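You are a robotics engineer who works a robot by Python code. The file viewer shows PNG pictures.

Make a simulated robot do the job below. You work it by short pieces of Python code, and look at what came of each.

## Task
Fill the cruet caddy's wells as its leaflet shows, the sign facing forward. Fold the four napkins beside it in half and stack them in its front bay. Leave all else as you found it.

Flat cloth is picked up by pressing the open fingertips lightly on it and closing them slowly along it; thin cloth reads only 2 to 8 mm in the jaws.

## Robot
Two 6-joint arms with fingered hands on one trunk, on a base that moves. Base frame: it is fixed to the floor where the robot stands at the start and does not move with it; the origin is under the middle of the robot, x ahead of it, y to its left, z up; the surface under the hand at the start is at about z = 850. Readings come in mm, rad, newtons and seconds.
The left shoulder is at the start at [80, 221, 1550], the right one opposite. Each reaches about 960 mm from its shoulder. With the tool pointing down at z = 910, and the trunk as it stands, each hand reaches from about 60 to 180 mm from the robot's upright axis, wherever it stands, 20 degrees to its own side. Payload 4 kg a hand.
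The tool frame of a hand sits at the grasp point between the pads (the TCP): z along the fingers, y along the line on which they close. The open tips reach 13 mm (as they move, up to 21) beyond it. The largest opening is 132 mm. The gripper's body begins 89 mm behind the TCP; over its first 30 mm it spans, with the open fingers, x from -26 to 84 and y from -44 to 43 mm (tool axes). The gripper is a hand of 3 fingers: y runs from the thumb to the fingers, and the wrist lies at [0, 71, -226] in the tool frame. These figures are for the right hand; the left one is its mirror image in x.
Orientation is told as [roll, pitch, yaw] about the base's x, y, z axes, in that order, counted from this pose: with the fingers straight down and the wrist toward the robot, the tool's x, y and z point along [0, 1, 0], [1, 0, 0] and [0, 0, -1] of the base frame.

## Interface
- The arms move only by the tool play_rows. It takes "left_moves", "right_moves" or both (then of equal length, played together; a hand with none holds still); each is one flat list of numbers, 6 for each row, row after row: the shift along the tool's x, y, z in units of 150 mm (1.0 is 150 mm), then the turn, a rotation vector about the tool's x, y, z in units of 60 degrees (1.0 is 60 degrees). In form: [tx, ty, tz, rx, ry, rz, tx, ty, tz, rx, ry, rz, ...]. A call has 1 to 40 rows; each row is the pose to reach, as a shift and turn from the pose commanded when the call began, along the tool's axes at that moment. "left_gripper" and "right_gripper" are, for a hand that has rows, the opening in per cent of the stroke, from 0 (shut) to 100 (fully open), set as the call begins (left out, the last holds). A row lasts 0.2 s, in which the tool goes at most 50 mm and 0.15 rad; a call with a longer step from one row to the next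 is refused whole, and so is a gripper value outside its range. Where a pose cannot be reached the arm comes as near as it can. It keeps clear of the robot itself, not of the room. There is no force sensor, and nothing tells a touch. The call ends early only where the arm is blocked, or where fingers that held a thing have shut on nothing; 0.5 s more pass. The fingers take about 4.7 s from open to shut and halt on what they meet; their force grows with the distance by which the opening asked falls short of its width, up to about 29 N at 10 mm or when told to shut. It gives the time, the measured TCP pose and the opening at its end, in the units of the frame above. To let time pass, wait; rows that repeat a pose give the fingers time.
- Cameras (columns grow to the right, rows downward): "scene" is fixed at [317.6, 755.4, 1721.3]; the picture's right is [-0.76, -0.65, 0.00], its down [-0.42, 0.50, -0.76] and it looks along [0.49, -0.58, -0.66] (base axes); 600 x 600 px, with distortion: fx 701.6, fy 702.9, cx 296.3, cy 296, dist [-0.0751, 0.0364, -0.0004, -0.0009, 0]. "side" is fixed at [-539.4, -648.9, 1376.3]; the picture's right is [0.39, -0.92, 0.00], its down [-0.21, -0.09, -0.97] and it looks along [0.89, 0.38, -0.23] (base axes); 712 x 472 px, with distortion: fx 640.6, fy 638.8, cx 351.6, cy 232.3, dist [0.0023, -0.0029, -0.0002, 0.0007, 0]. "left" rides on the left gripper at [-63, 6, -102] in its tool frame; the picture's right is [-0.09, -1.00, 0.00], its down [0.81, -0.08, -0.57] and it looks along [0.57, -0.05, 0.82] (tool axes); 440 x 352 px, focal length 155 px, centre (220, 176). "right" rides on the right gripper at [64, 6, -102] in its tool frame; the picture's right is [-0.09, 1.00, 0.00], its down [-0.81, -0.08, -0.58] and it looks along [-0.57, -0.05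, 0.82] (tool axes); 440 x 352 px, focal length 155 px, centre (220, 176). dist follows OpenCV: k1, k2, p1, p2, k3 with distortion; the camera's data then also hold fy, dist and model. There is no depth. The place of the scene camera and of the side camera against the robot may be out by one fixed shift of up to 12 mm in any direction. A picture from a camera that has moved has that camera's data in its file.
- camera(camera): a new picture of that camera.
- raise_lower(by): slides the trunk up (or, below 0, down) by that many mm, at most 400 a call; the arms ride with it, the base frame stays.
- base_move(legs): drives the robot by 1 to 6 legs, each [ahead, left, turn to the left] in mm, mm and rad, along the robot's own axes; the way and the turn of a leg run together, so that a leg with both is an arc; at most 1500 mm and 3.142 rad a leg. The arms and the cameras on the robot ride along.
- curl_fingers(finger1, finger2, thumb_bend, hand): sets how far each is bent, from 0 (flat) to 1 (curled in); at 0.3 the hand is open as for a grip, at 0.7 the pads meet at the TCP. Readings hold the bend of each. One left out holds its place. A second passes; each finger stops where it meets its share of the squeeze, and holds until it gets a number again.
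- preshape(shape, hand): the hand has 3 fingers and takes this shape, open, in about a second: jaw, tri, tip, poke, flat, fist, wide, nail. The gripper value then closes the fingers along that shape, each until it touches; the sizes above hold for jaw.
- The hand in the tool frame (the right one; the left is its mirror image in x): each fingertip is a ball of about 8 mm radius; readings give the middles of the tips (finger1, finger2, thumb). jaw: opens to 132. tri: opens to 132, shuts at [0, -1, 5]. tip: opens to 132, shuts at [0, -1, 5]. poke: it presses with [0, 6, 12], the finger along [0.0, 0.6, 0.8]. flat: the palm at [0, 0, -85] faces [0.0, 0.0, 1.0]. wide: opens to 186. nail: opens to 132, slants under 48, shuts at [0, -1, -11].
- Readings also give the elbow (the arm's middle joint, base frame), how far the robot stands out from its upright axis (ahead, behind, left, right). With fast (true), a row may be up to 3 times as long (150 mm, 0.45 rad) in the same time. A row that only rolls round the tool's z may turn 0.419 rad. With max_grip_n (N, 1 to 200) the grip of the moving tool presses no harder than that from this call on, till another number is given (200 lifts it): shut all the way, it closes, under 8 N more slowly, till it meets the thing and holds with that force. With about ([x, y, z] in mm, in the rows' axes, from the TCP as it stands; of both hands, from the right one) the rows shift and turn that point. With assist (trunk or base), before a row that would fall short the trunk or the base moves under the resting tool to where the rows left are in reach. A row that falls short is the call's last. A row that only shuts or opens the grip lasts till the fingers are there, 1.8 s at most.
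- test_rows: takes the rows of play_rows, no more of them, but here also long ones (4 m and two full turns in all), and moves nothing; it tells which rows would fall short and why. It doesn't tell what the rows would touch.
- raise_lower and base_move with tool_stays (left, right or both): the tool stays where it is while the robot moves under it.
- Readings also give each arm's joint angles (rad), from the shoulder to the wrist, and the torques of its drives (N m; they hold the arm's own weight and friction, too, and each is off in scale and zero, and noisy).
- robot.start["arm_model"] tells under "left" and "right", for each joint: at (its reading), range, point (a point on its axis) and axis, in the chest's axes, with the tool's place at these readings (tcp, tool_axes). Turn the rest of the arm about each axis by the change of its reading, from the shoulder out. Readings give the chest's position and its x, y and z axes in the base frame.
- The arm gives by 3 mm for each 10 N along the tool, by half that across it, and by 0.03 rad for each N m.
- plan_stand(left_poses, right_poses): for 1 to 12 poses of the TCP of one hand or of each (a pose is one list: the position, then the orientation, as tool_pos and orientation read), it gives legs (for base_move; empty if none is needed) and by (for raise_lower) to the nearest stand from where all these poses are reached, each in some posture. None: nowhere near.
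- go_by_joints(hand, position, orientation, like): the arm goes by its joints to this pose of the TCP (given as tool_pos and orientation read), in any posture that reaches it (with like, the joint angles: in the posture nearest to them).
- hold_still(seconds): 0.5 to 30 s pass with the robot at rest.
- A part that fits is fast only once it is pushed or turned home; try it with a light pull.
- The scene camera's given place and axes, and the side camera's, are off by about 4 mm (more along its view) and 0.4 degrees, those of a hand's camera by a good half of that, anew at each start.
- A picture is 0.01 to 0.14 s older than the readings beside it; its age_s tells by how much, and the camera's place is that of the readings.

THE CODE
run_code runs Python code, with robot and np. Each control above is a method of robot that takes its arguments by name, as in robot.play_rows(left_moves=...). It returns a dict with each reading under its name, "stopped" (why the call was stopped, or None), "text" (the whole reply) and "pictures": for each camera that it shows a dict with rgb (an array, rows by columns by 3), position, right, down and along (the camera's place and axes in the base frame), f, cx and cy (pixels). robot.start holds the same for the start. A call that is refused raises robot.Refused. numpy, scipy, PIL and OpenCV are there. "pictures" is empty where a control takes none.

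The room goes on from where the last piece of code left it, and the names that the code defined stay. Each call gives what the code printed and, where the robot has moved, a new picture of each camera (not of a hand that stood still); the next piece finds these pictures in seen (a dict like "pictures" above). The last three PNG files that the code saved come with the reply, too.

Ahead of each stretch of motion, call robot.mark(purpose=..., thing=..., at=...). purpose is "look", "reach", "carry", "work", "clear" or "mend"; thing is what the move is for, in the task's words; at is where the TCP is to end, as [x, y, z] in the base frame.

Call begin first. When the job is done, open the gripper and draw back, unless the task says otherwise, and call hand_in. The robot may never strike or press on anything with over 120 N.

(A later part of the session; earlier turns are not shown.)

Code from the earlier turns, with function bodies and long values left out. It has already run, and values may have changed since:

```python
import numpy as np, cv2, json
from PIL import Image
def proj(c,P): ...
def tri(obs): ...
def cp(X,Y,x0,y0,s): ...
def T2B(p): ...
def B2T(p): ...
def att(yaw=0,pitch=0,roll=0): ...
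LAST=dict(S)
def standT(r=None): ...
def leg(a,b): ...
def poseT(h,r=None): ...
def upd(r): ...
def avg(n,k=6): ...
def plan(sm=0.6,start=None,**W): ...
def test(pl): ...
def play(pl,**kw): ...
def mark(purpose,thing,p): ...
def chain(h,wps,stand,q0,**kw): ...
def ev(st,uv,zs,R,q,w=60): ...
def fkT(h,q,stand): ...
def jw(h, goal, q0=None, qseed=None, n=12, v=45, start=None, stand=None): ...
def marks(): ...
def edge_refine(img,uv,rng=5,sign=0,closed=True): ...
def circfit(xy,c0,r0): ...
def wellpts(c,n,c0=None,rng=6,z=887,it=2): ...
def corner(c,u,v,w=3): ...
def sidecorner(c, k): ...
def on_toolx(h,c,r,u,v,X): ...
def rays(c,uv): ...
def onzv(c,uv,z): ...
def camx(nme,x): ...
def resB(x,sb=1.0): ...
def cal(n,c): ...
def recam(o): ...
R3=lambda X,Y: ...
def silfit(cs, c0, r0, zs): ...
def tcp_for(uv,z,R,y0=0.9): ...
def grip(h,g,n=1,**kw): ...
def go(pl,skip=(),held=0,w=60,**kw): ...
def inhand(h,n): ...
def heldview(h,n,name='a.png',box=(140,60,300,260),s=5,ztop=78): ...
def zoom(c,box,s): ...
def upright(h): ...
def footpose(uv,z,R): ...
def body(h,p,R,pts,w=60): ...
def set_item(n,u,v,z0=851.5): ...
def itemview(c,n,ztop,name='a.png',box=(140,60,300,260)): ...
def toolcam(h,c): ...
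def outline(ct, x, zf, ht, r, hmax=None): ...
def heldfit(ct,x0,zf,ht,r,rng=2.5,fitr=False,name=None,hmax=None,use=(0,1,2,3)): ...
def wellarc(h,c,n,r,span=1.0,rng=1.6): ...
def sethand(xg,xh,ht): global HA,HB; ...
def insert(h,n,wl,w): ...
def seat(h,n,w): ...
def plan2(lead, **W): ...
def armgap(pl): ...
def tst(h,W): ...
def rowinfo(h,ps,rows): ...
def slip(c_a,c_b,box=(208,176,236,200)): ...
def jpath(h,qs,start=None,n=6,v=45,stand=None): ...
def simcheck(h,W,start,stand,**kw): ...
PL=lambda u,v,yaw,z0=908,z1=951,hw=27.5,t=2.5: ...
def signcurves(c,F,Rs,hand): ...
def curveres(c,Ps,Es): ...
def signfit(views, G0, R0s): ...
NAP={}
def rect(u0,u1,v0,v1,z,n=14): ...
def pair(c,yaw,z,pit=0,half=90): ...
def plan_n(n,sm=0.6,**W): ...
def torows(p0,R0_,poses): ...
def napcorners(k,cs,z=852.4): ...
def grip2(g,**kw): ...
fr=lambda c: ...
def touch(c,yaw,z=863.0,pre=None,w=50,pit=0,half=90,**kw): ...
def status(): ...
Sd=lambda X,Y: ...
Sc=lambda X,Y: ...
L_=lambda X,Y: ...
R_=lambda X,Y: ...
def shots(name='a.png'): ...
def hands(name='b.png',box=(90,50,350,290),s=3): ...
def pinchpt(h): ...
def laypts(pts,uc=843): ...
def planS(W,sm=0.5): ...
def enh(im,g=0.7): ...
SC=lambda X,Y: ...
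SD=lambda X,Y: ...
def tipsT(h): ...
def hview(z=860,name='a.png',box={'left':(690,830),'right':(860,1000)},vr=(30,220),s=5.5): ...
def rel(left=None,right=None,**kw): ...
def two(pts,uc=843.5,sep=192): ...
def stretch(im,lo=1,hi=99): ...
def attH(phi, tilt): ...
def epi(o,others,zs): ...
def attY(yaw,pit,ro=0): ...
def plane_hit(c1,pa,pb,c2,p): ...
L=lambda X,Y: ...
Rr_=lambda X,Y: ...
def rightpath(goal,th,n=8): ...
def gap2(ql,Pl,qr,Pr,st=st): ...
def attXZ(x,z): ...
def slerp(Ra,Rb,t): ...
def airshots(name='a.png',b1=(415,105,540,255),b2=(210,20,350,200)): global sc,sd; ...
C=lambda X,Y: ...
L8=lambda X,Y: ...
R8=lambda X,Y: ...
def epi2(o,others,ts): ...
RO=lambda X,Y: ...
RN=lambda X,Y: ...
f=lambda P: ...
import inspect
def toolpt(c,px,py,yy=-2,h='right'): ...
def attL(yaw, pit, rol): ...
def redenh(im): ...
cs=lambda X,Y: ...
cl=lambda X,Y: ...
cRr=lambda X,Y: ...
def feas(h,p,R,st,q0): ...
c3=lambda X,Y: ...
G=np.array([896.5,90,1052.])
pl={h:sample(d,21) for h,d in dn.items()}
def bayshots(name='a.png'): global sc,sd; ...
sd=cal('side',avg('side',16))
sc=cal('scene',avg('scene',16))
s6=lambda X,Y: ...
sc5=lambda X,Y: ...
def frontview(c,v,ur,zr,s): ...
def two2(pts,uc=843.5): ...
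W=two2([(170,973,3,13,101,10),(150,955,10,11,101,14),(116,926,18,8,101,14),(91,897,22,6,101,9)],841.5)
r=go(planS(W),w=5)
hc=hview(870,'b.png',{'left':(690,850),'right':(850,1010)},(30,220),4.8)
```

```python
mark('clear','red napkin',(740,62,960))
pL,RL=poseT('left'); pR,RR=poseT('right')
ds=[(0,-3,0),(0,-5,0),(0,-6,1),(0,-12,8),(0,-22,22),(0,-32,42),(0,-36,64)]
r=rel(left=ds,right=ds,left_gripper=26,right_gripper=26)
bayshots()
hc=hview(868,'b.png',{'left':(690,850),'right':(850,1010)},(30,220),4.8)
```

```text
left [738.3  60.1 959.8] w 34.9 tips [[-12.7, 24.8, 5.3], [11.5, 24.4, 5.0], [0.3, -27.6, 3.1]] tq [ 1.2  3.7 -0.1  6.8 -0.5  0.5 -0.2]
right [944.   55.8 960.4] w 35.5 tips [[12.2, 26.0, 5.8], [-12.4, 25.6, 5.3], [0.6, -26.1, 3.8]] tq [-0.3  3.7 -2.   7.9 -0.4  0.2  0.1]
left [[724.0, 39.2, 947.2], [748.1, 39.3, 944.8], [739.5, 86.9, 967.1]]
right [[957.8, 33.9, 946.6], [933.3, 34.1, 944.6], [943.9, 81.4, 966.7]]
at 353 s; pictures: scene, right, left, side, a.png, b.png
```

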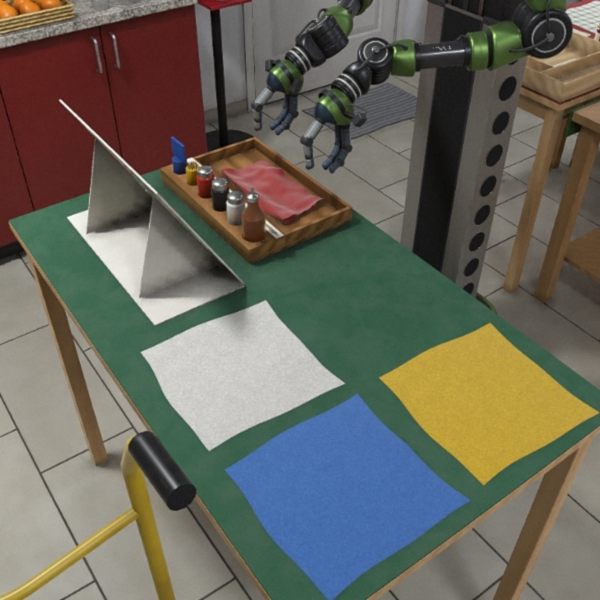

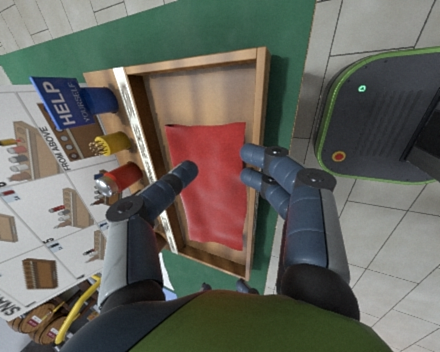

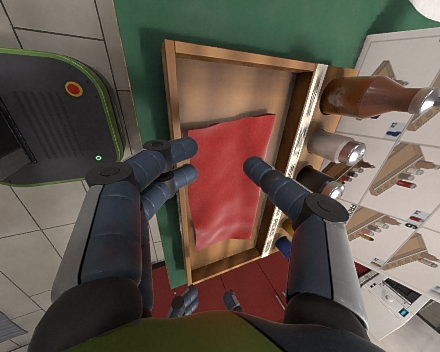

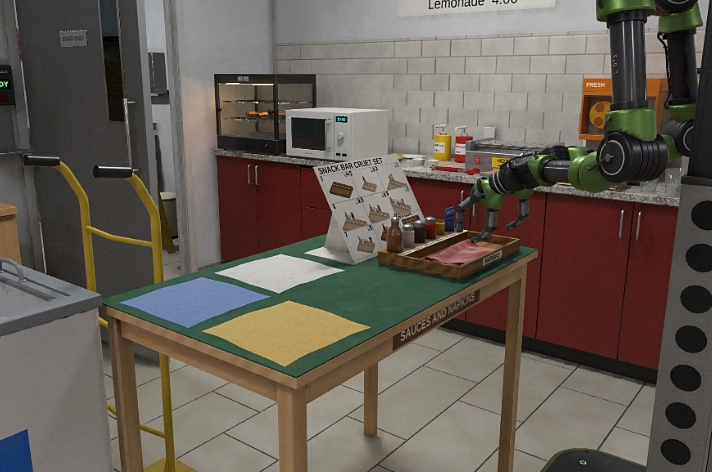

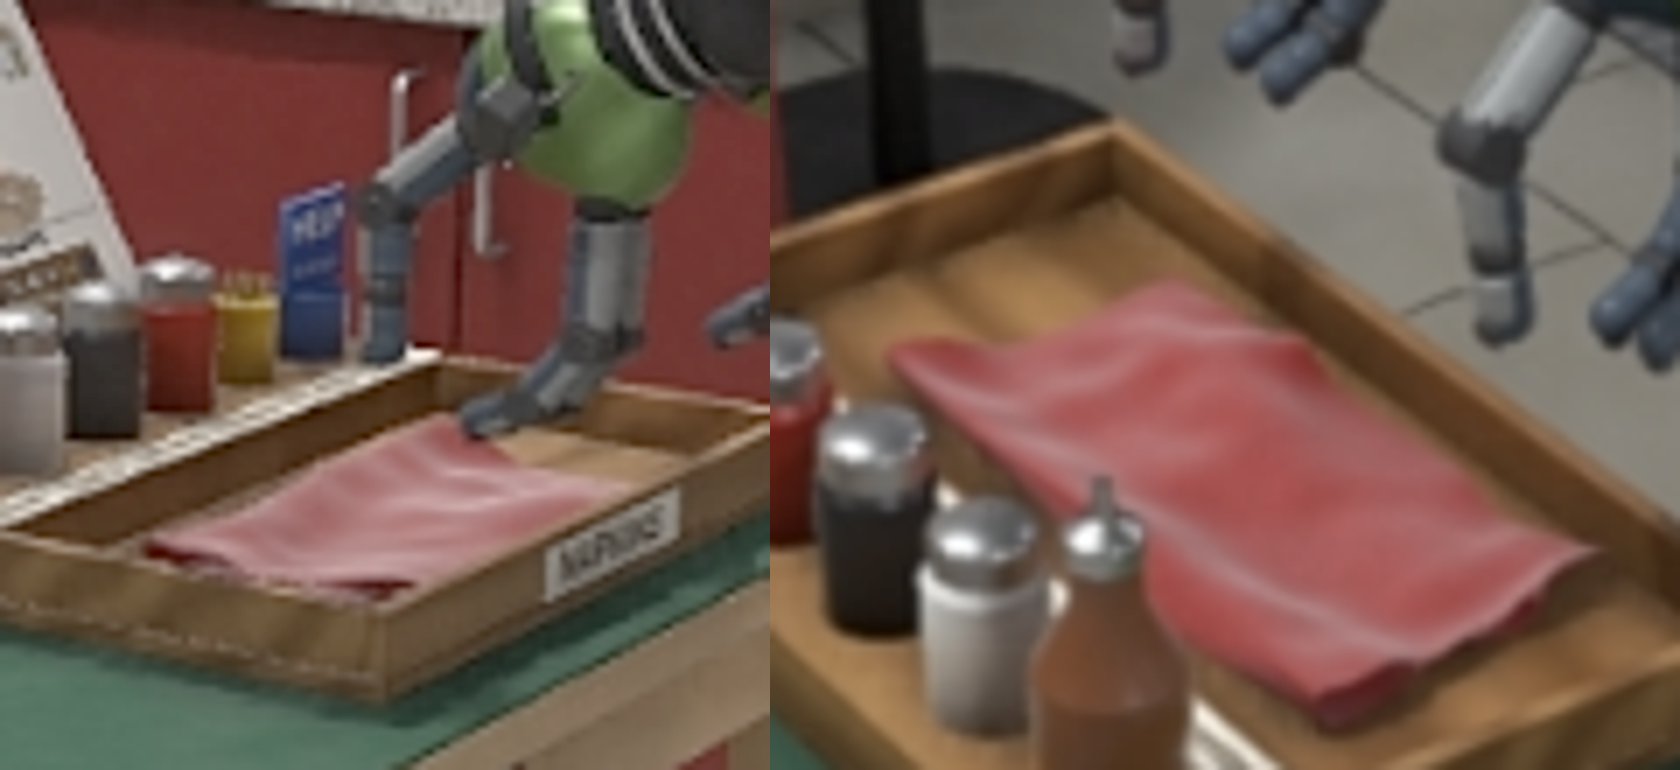

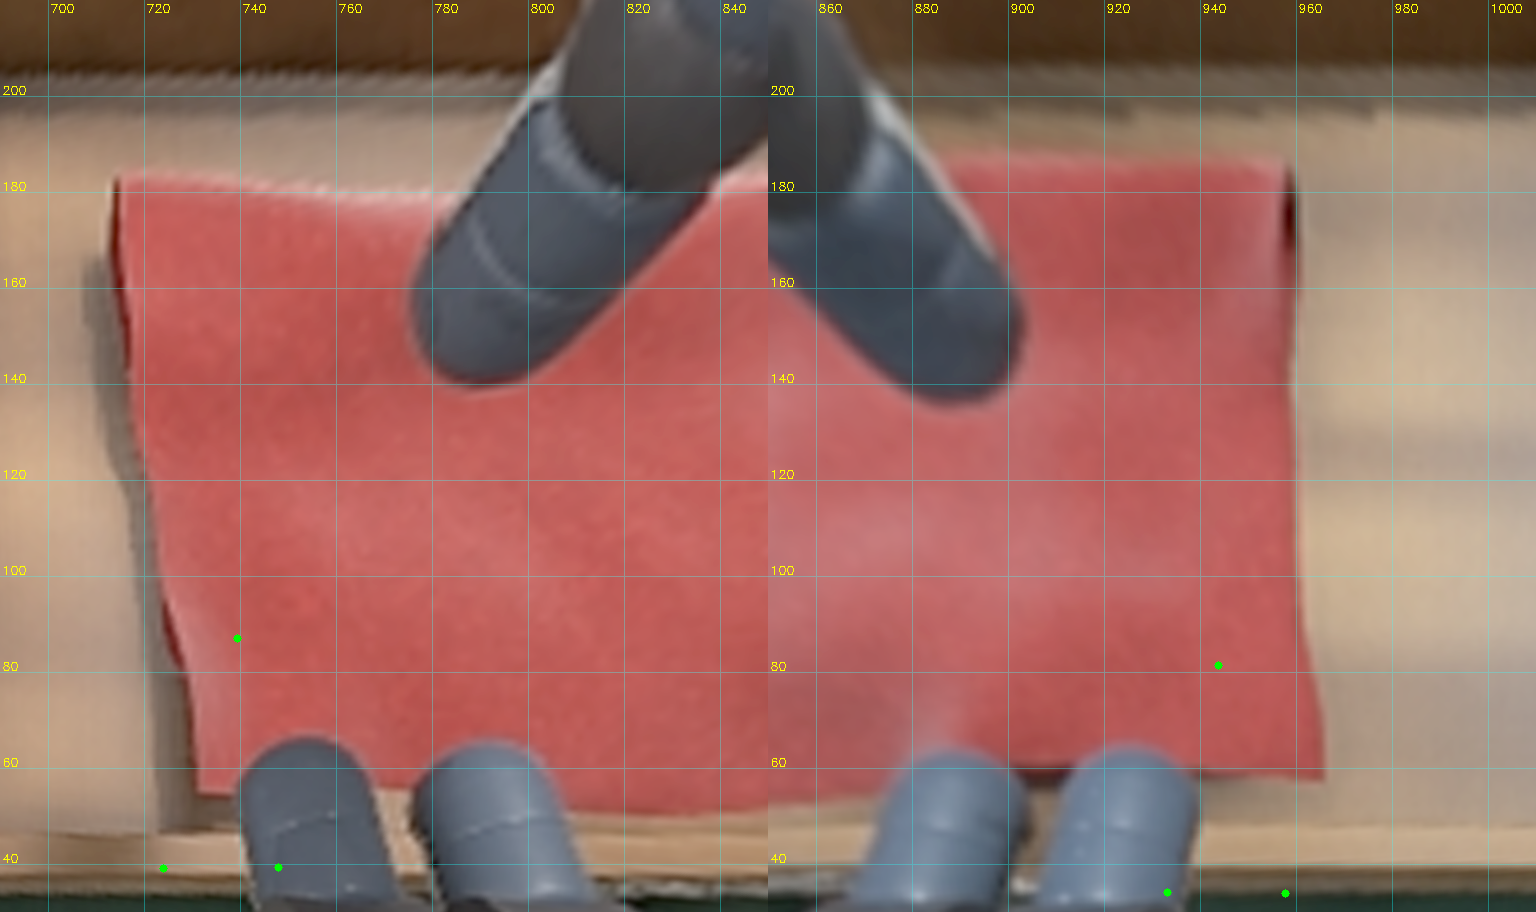

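```python
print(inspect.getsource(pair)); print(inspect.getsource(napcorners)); print(NAP)
c=NAP['yellow']
mark('reach','yellow napkin',(c[0]-90,c[1],865))
r=upd(robot.base_move(legs=[leg(standT()[:3],(143,-372,90))]))
print(r['stopped'],standT())
G=pair(np.array(c[:2]),c[2],905,0,90)
pl=plan(sm=0.5,**{h:[(G[h][0],G[h][1],30)] for h in G})
r=go(pl,w=50,left_gripper=38,right_gripper=38)
hc=hview(853,'b.png',{'left':(0,160),'right':(130,290)},(25,305),4)
```

```text
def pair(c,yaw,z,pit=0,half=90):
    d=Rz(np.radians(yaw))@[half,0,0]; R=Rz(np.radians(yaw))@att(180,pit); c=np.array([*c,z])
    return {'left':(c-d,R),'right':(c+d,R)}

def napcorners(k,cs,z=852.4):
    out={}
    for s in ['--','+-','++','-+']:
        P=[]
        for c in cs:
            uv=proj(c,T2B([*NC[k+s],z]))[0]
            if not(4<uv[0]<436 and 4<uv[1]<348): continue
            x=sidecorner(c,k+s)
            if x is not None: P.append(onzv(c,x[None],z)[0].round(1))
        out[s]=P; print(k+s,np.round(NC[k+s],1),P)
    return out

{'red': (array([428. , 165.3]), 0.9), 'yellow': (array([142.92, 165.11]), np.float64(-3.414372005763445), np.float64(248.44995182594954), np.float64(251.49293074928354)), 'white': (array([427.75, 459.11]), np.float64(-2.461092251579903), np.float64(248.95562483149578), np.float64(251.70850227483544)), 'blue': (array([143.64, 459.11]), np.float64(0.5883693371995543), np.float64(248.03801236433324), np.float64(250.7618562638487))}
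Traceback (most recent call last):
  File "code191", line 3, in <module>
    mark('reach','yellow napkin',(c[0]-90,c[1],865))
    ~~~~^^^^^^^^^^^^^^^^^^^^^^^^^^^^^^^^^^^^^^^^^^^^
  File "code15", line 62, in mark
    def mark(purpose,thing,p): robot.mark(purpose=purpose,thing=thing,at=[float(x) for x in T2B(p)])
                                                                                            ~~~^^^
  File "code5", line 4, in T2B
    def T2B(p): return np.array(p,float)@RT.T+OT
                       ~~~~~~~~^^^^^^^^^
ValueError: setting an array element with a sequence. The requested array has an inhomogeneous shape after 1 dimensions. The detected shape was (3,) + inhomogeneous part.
at 353 s; pictures: none, as the robot has not moved
```

```python
c,yw=NAP['yellow'][:2]
mark('reach','yellow napkin',(c[0]-90,c[1],865))
r=upd(robot.base_move(legs=[leg(standT()[:3],(143,-372,90))]))
print(r['stopped'],standT())
G=pair(c,yw,895,0,90)
pl=plan(sm=0.5,**{h:[(G[h][0],G[h][1],30)] for h in G})
r=go(pl,w=50,left_gripper=38,right_gripper=38)
hc=hview(853,'b.png',{'left':(0,160),'right':(130,290)},(25,305),4)
napcorners('yellow',hc)
```

```text
None (np.float64(145.34283099490057), np.float64(-365.96971388133716), np.float64(89.03640070554626), 1579.1)
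left {'err': 0.04, 'margin': 0.23, 'leaf': 540.69, 'items': 566.92, 'jump': 0.17} vinegar q [-0.3   0.07  0.    1.35 -0.24 -0.75 -2.77] elbow [ -54. -217. 1209.]
right {'err': 0.04, 'margin': 0.45, 'leaf': 362.39, 'items': 365.27, 'jump': 0.15} vinegar q [-0.37  0.08  0.    1.34 -0.37 -0.8  -2.55] elbow [ 344. -223. 1209.]
left 6 rows; at [ 51.3 169.9 895.1] err [-1.8 -0.6  0.1] rot [-0.01 -0.11 -0.09] w 49.5
right 6 rows; at [231.7 159.1 895.5] err [-1.  -0.6  0.5] rot [0.   0.   0.08] w 50.3
left [[38.3, 137.7, 889.6], [60.9, 135.9, 889.8], [53.7, 203.3, 891.3]]
right [[241.6, 125.5, 890.7], [217.6, 127.1, 890.3], [233.5, 192.4, 891.1]]
Traceback (most recent call last):
  File "code192", line 9, in <module>
    napcorners('yellow',hc)
    ~~~~~~~~~~^^^^^^^^^^^^^
  File "code70", line 7, in napcorners
    uv=proj(c,T2B([*NC[k+s],z]))[0]
                    ~~^^^^^
KeyError: 'yellow--'
at 359 s; pictures: scene, right, left, side, b.png
```

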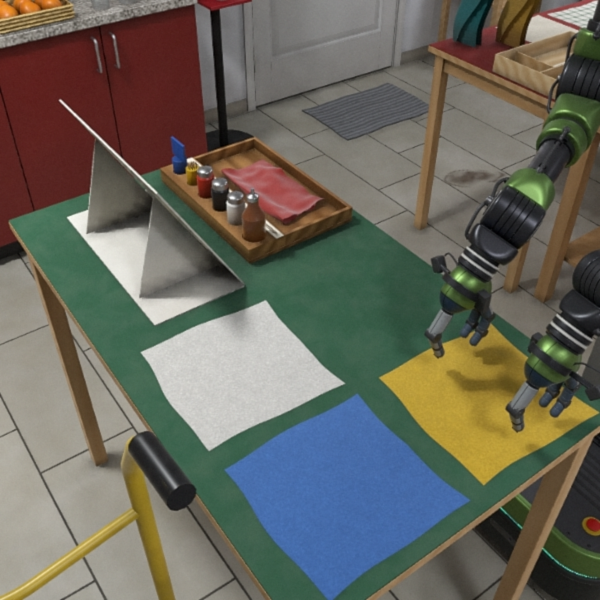

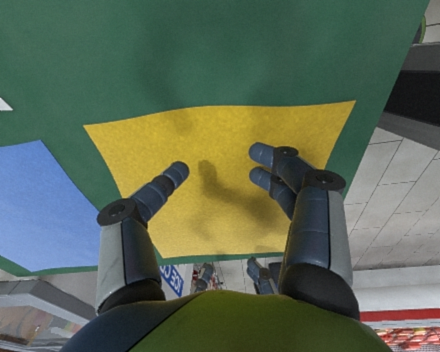

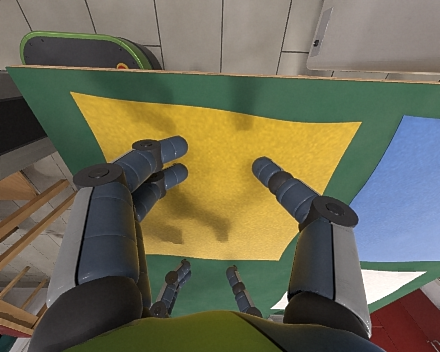

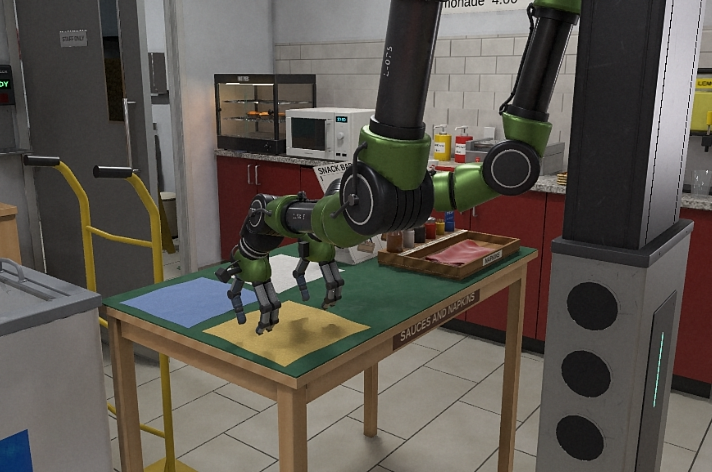

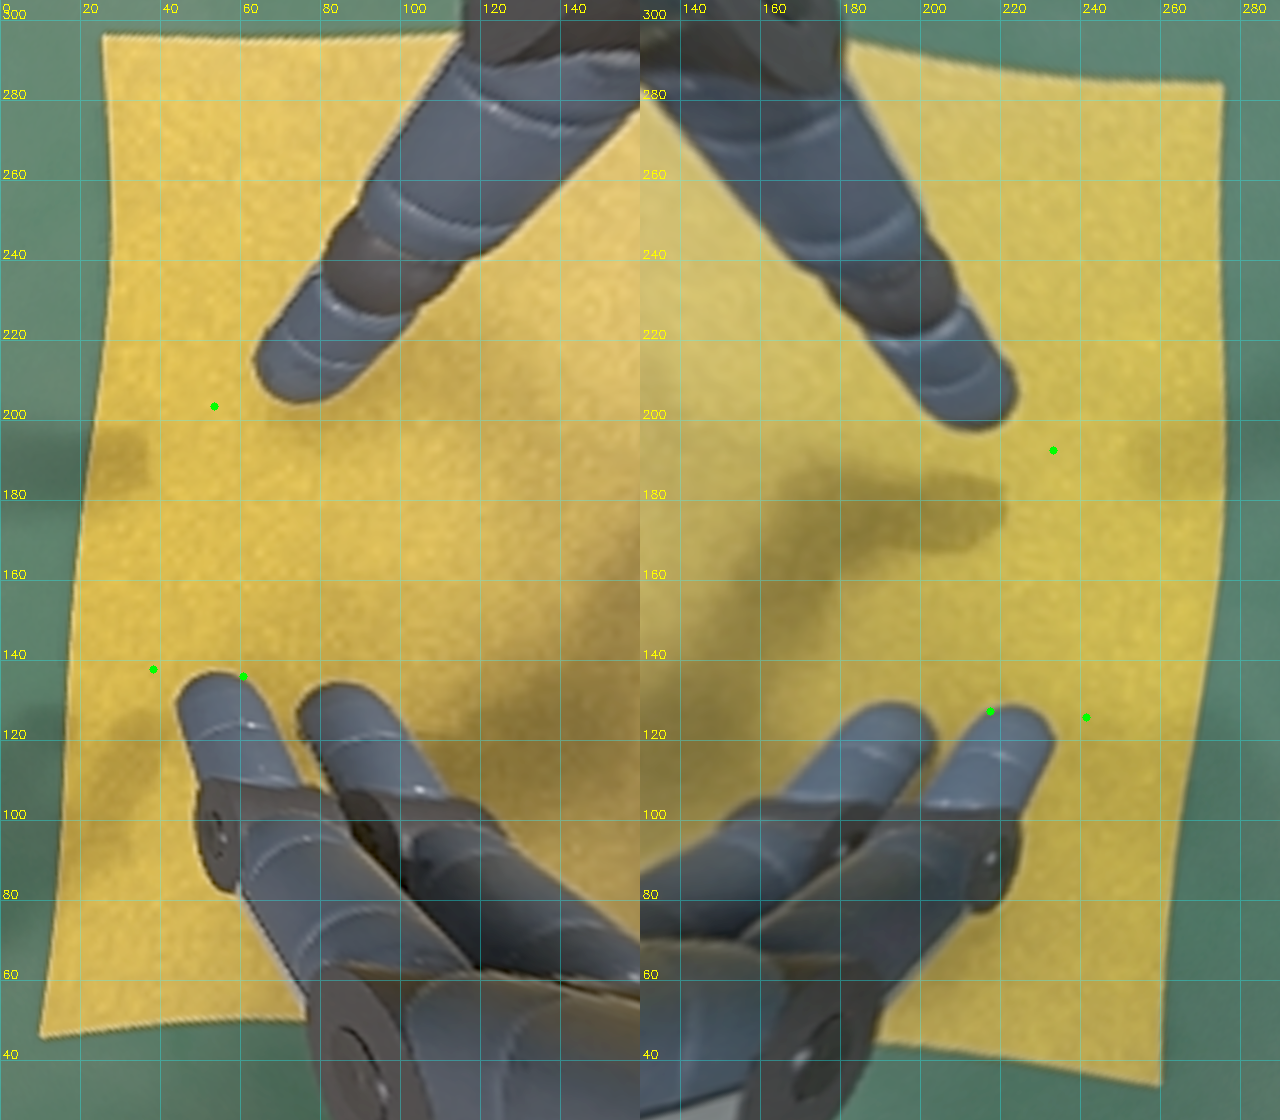

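```python
t0={h:np.array(LAST[h+'_joint torques']) for h in ['left','right']}
print(LAST['left_fingertips'],LAST['right_fingertips'])
touch(np.array([143,166.]),-3.0,z=863.0)
for h in ['left','right']: print(h,tipsT(h).round(1).tolist())
hc=hands('b.png',(110,80,330,250),3)
```

```text
[[-11.0, 32.9, 5.5], [11.6, 33.3, 5.3], [0.3, -33.5, 3.8]] [[11.8, 33.0, 4.8], [-12.3, 32.8, 5.2], [-0.2, -33.3, 4.4]]
left {'err': 0.05, 'margin': 0.24, 'leaf': 534.41, 'items': 563.94, 'jump': 0.06} vinegar q [-0.3   0.1   0.    1.21 -0.28 -0.66 -2.72] elbow [ -50. -206. 1211.]
right {'err': 0.03, 'margin': 0.46, 'leaf': 352.08, 'items': 361.6, 'jump': 0.06} vinegar q [-0.37  0.11  0.    1.2  -0.4  -0.7  -2.51] elbow [ 340. -212. 1211.]
left 5 rows; at [ 53.8 171.2 865.1] err [0.7 1.  2.1] rot [-0.01 -0.11 -0.05] w 50.0
right 5 rows; at [232.6 161.9 865.1] err [-0.3  1.1  2.1] rot [ 0.11 -0.01 -0.22] w 51.0
left [[-11.0, 32.9, 5.5], [11.6, 33.3, 5.3], [0.3, -33.5, 3.8]] [0.55, 0.55, 0.55] [ 0.31 -1.97  0.03 -1.61  0.14 -0.14 -0.08]
right [[11.8, 33.0, 4.8], [-11.5, 34.0, 4.7], [-0.2, -33.3, 4.4]] [0.55, 0.55, 0.55] [-0.33 -1.48  0.09 -1.17  0.42 -0.05  0.2 ]
left [[41.0, 138.9, 859.6], [63.6, 137.3, 859.8], [55.9, 204.7, 861.3]]
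right [[242.5, 128.3, 860.2], [219.2, 128.6, 860.3], [234.2, 195.2, 860.8]]
at 360 s; pictures: scene, right, left, side, b.png
```

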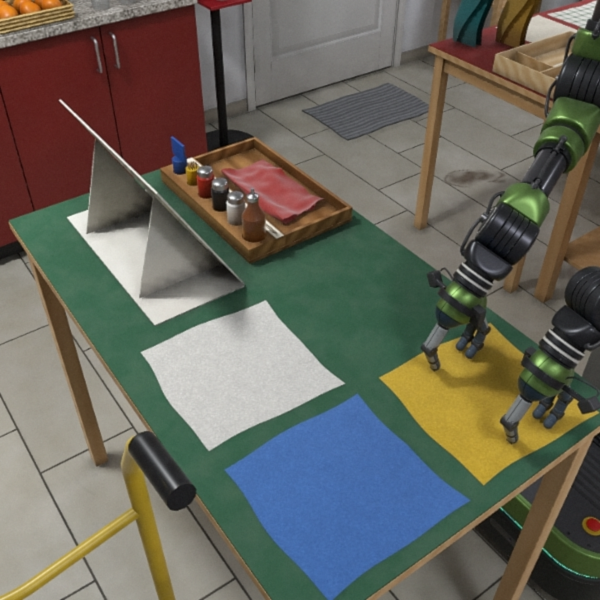

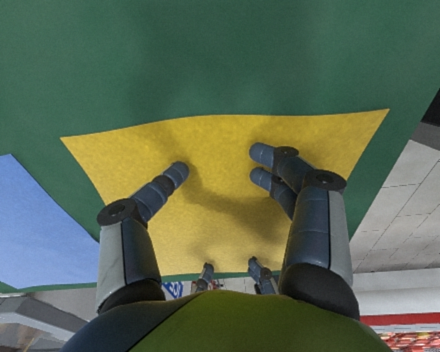

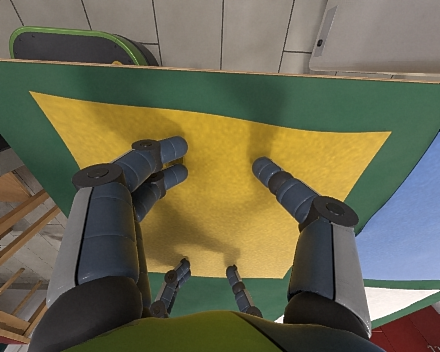

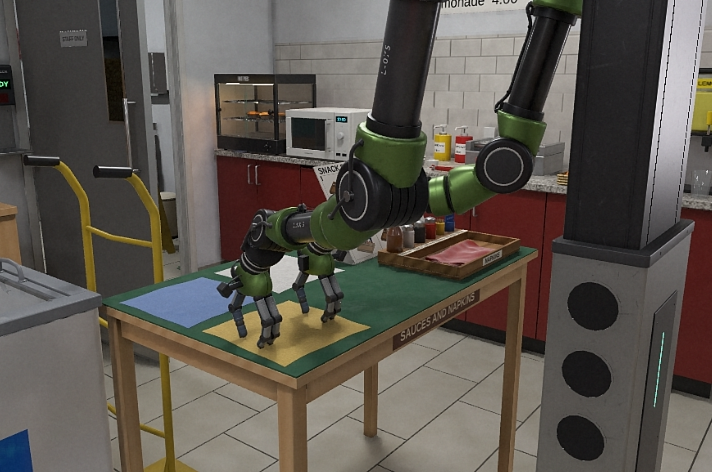

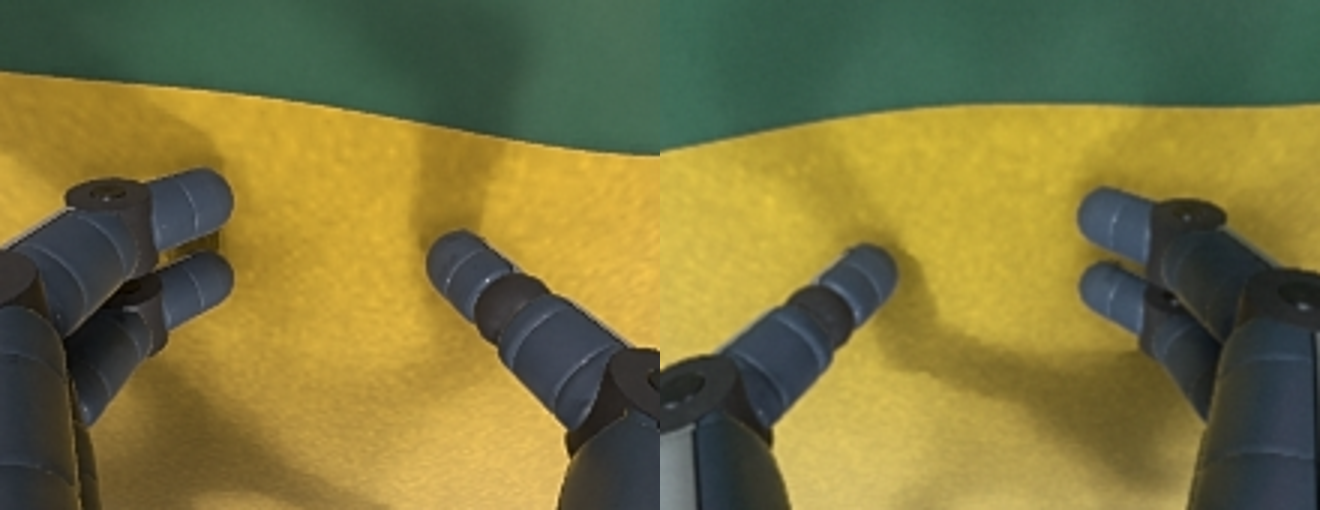

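```python
mark('work','yellow napkin: fold in half',poseT('left')[0])
r=grip2(24,max_grip_n=20)
hc=hview(853,'b.png',{'left':(0,160),'right':(130,290)},(25,305),4)
```

```text
STOPPED stopped in row 1 (right hand): the held thing left the tool; the commanded pose is now the measured one
left width 19.0 [[-12.1, 18.8, 5.0], [11.6, 14.6, 4.0], [-0.5, -14.6, 2.8]] [0.64, 0.66, 0.65] [ 53.6 171.6 864.6]
right width 33.7 [[11.9, 27.6, 5.9], [-12.6, 26.2, 5.8], [-0.4, -26.2, 3.9]] [0.58, 0.59, 0.6] [232.2 164.1 866.4]
left [[40.5, 153.4, 859.6], [64.4, 156.4, 860.6], [53.8, 186.2, 861.8]]
right [[242.5, 135.9, 860.4], [218.1, 138.7, 860.5], [233.3, 190.3, 862.6]]
at 362 s; pictures: scene, right, left, side, b.png
```

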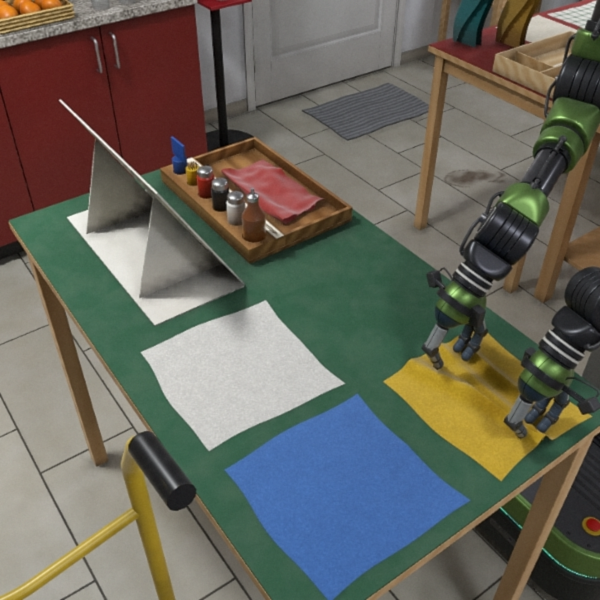

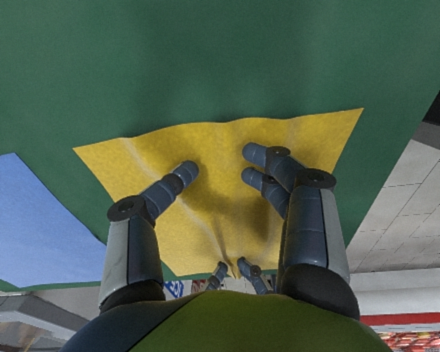

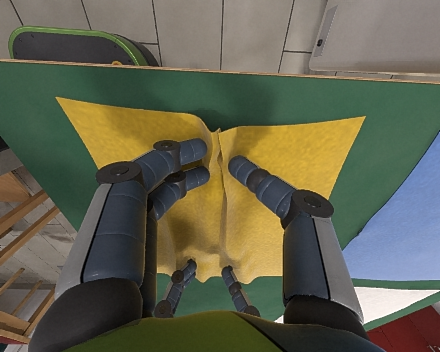

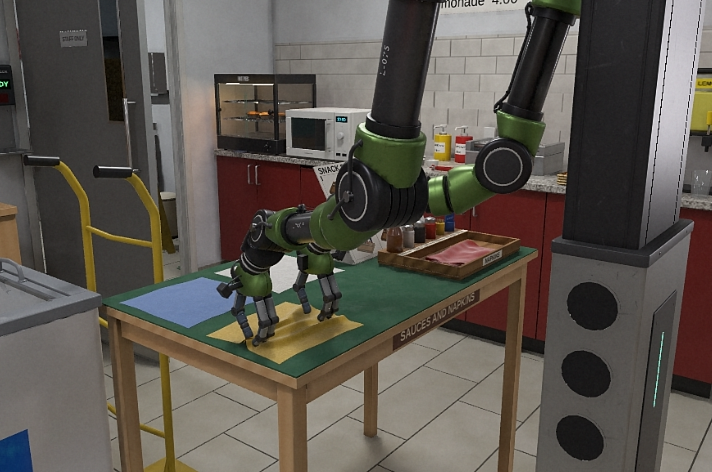

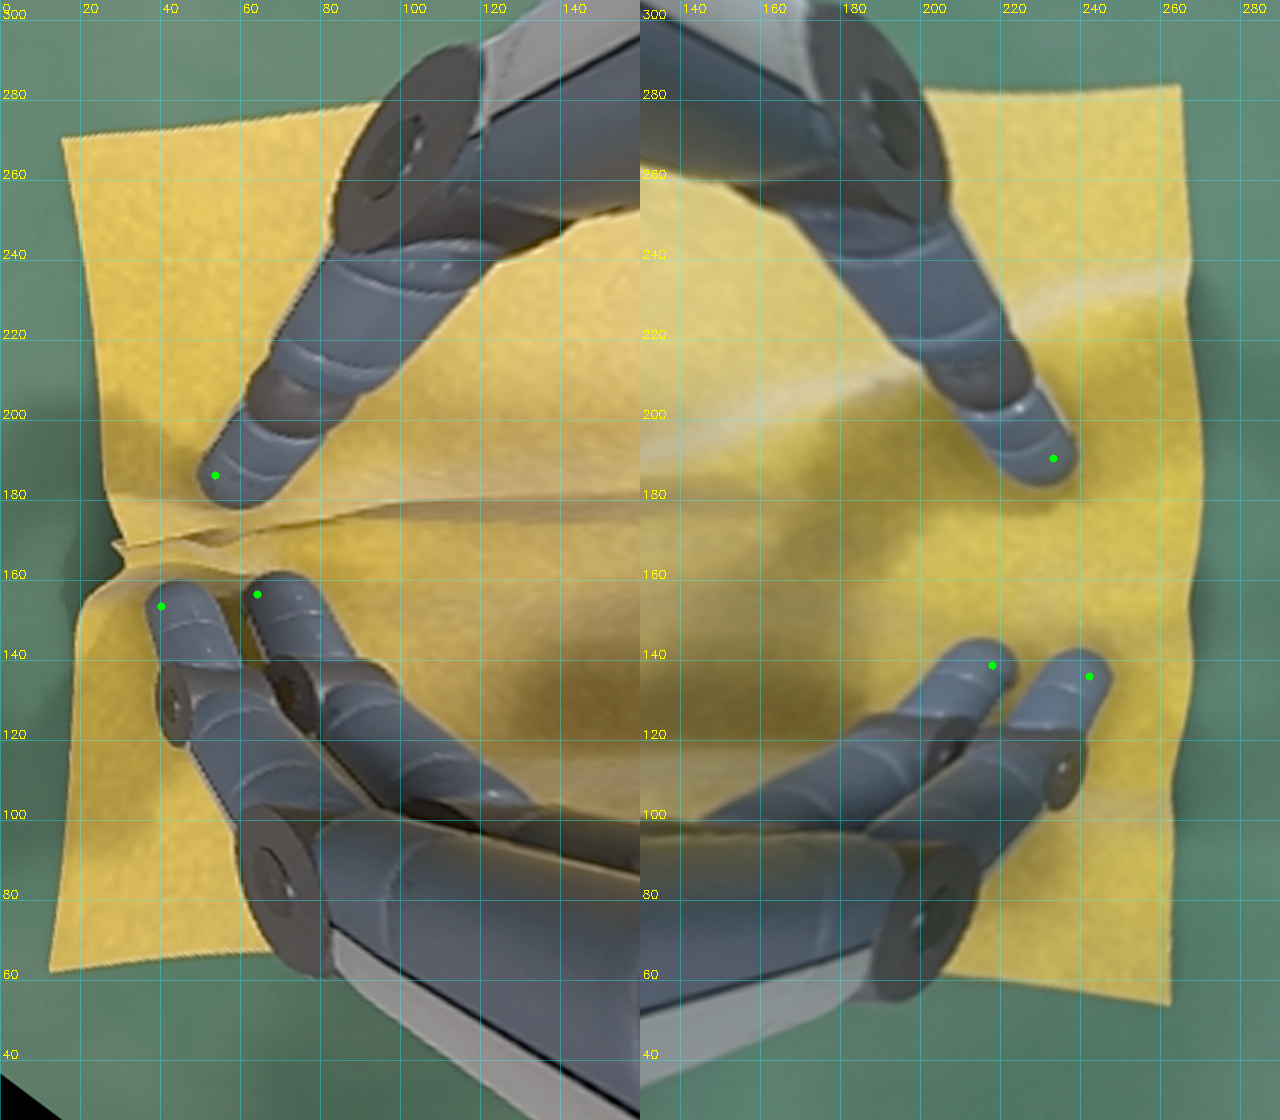

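```python
print(r['text'][:1500])
cL=cal('left',avg('left',10)); cR=cal('right',avg('right',10))
Image.fromarray(np.hstack([zoom(cL,(175,105,265,205),9),zoom(cR,(175,105,265,205),9)])).save('a.png')
sd=cal('side',avg('side',12)); sc=cal('scene',avg('scene',12))
Image.fromarray(np.vstack([zoom(sd,(200,290,380,370),8),zoom(sc,(400,340,580,460),8)])).save('b.png')
Image.fromarray(np.hstack([zoom(cL,(175,230,265,300),9),zoom(cR,(185,230,275,300),9)])).save('c.png')
```

```text
clock: 362.3
left_tool_pos: [479.5, 1.9, 864.6]
left_orientation: [0.002, 0.0, -1.875]
left_width: 19.0
left_shape: jaw
left_bend: [0.64, 0.66, 0.65]
left_fingertips: [[-12.1, 18.8, 5.0], [11.6, 14.6, 4.0], [-0.5, -14.6, 2.8]]
left_joint angles: [-0.304, 0.11, 0.0, 1.218, -0.278, -0.663, -2.716]
left_joint torques: [1.02, 10.71, -0.24, 6.29, -0.36, 0.38, -0.14]
left_elbow: [283.0, -340.0, 1211.0]
right_tool_pos: [650.7, -49.7, 866.4]
right_orientation: [0.0, 0.002, -1.88]
right_width: 33.7
right_shape: jaw
right_bend: [0.58, 0.59, 0.6]
right_fingertips: [[11.9, 27.6, 5.9], [-12.6, 26.2, 5.8], [-0.4, -26.2, 3.9]]
right_joint angles: [-0.361, 0.115, 0.0, 1.216, -0.4, -0.71, -2.517]
right_joint torques: [-1.41, 9.92, -1.51, 6.65, 0.09, -0.12, -0.01]
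right_elbow: [659.0, -442.0, 1211.0]
left joints allow a turn about the tool's z of: [0.0, -2.269]
right joints allow a turn about the tool's z of: [2.269, -0.175]
trunk travel left (down, up): [-832.0, 8.0]
robot x, y, heading: [434.8, -541.5, 1.303]
stands out: [600.0, 290.0, 310.0, 310.0]
chest position: [433.9, -537.9, 1579.1]
chest axes: [[0.2625, 0.9649, -0.0021], [-0.9649, 0.2625, 0.0], [0.0006, 0.002, 1.0]]
stopped in row 1 (right hand): the held thing left the tool; the commanded pose is now the measured one
at 362 s; pictures: a.png, b.png, c.png
```

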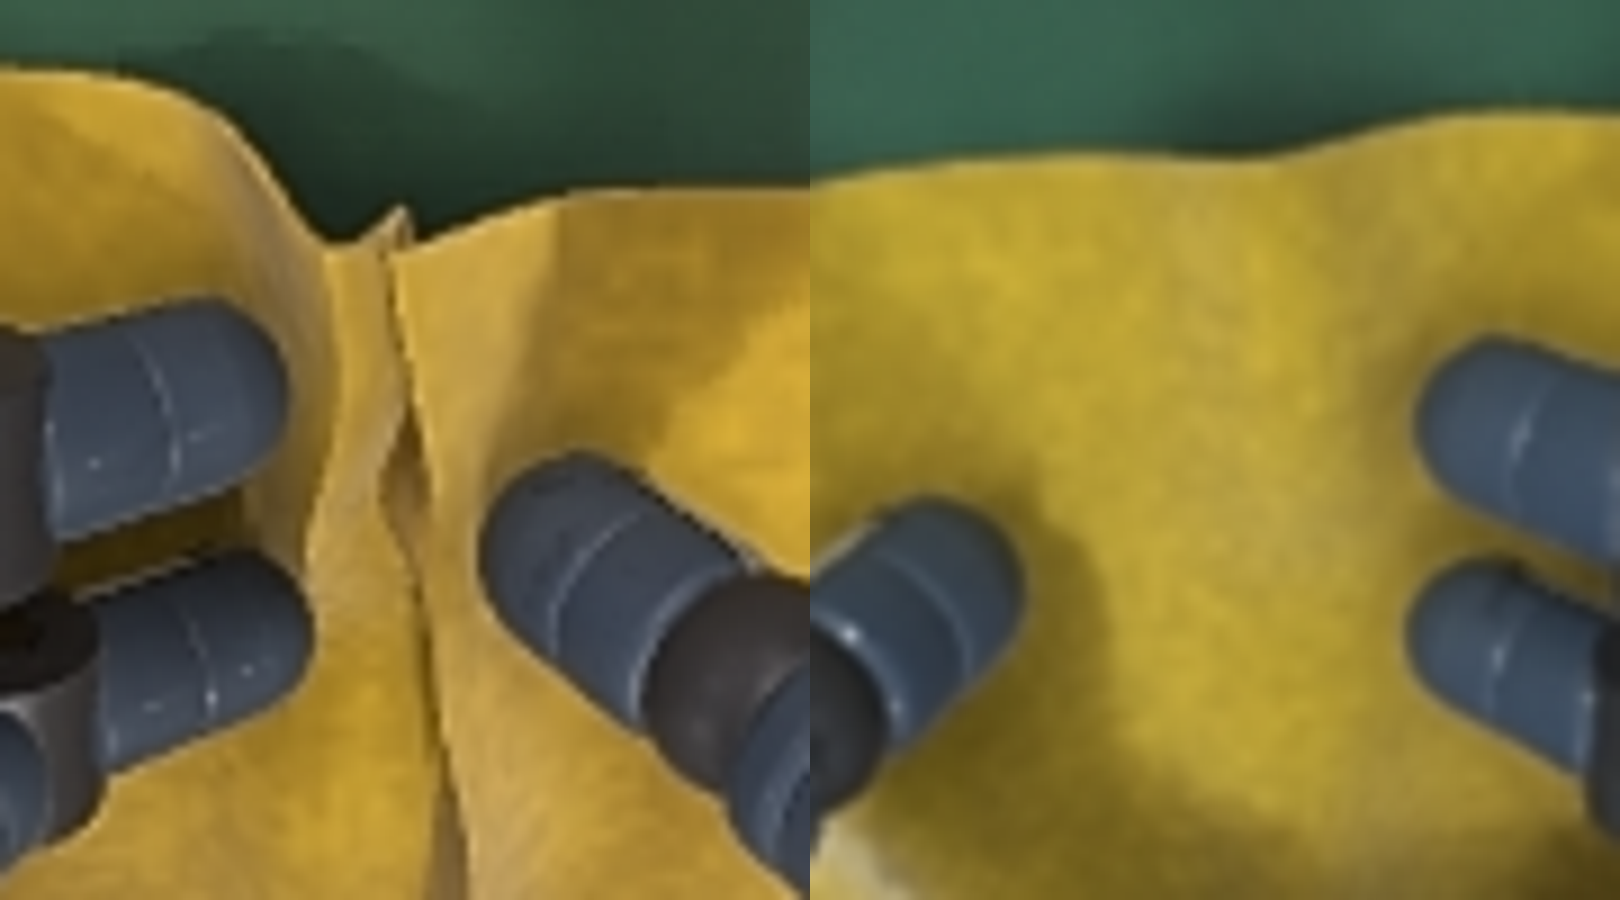

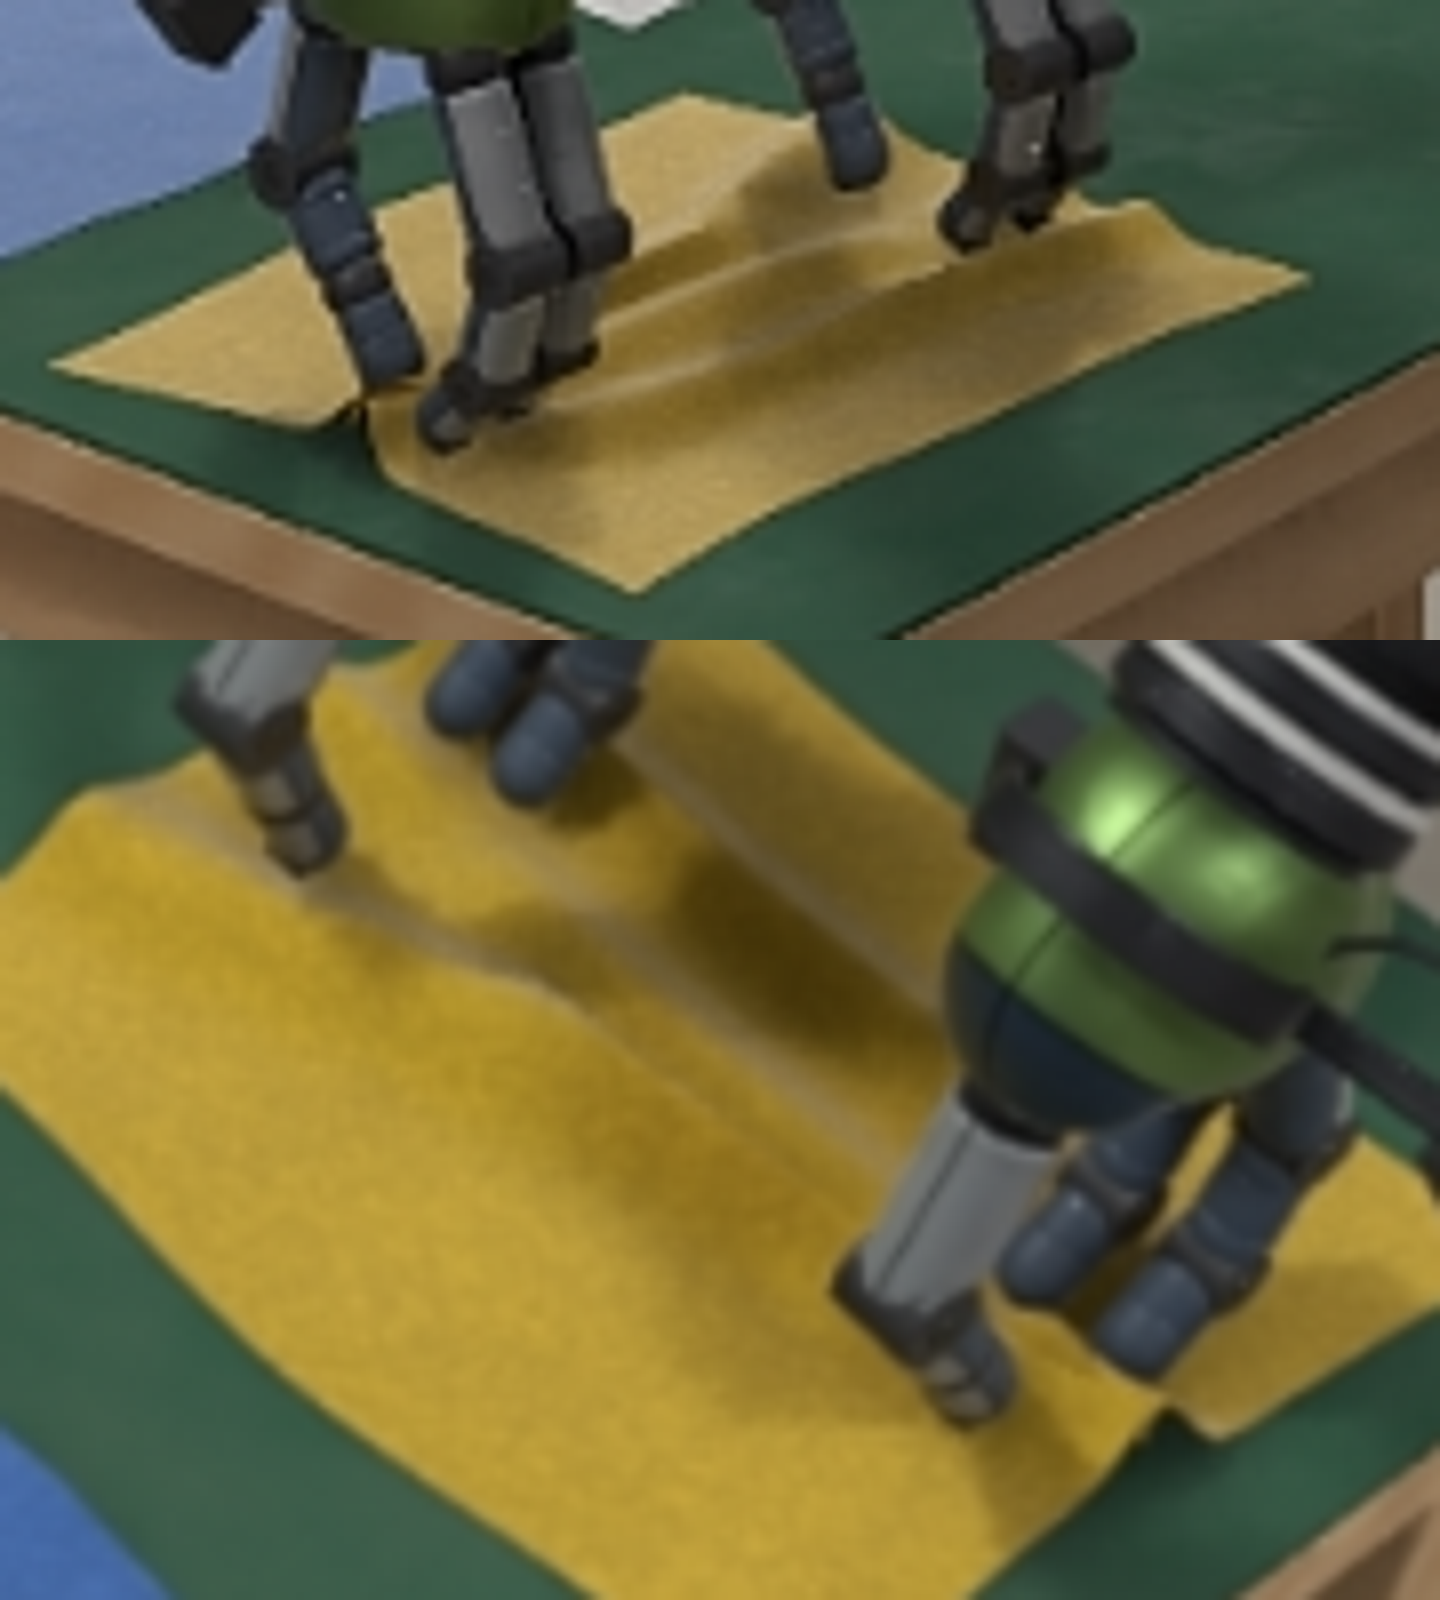

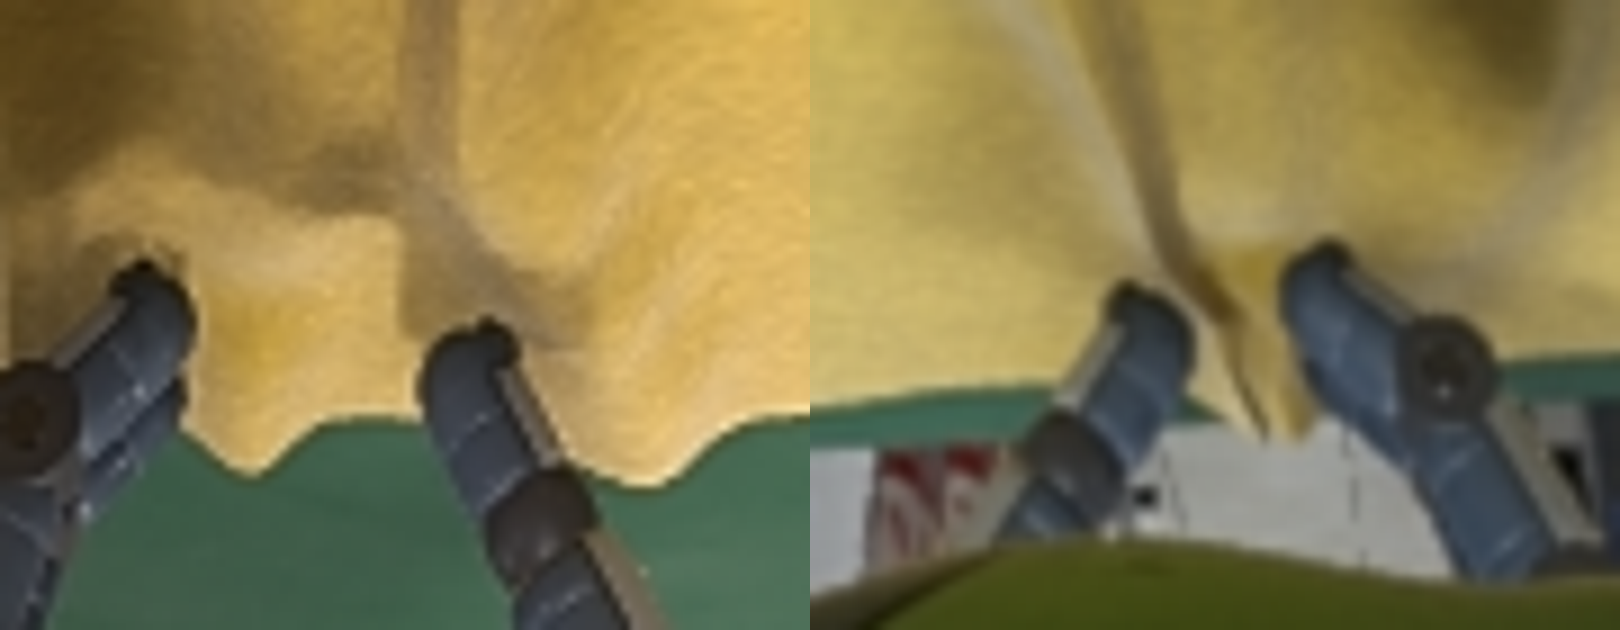

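```python
mark('mend','yellow napkin',poseT('left')[0])
r=rel(left=[(0,0,-1.4)]*2,right=[(0,0,-3.0)]*2)
r=rel(left=[(0,0,0)],right=[(0,0,0)],left_gripper=44,right_gripper=40)
print(r['stopped'])
hc=hview(853,'b.png',{'left':(0,160),'right':(130,290)},(25,305),4)
sd=cal('side',avg('side',12)); sc=cal('scene',avg('scene',12))
Image.fromarray(np.vstack([zoom(sd,(200,290,380,370),8),zoom(sc,(400,340,580,460),8)])).save('a.png')
```

```text
left [ 54.  171.1 864.7] w 17.7 tips [[-12.1, 17.8, 5.4], [12.2, 13.6, 4.6], [-0.5, -14.6, 2.8]] tq [ 1.2 10.5  0.   4.9 -0.2  0.3 -0.1]
right [232.2 163.5 865.6] w 32.6 tips [[12.0, 23.5, 4.7], [-11.6, 25.9, 5.2], [0.9, -24.7, 3.9]] tq [-1.5  8.7 -0.9  4.3  0.2 -0.  -0. ]
left [ 54.2 170.5 864.1] w 34.2 tips [[-12.3, 23.9, 4.1], [12.3, 22.1, 3.6], [0.5, -23.3, 3.8]] tq [ 0.8 11.6 -0.   5.3 -0.3  0.8 -0. ]
right [231.9 165.1 865.2] w 53.0 tips [[11.8, 34.3, 5.4], [-12.0, 34.4, 5.0], [-0.5, -35.4, 4.3]] tq [-0.3  8.3 -1.4  3.8  0.3 -0.4  0.2]
None
left [[40.6, 147.3, 860.1], [65.3, 147.8, 860.6], [55.9, 193.7, 860.2]]
right [[241.7, 130.1, 859.8], [218.0, 131.4, 860.2], [233.4, 200.4, 860.9]]
at 365 s; pictures: scene, right, left, side, b.png, a.png
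```

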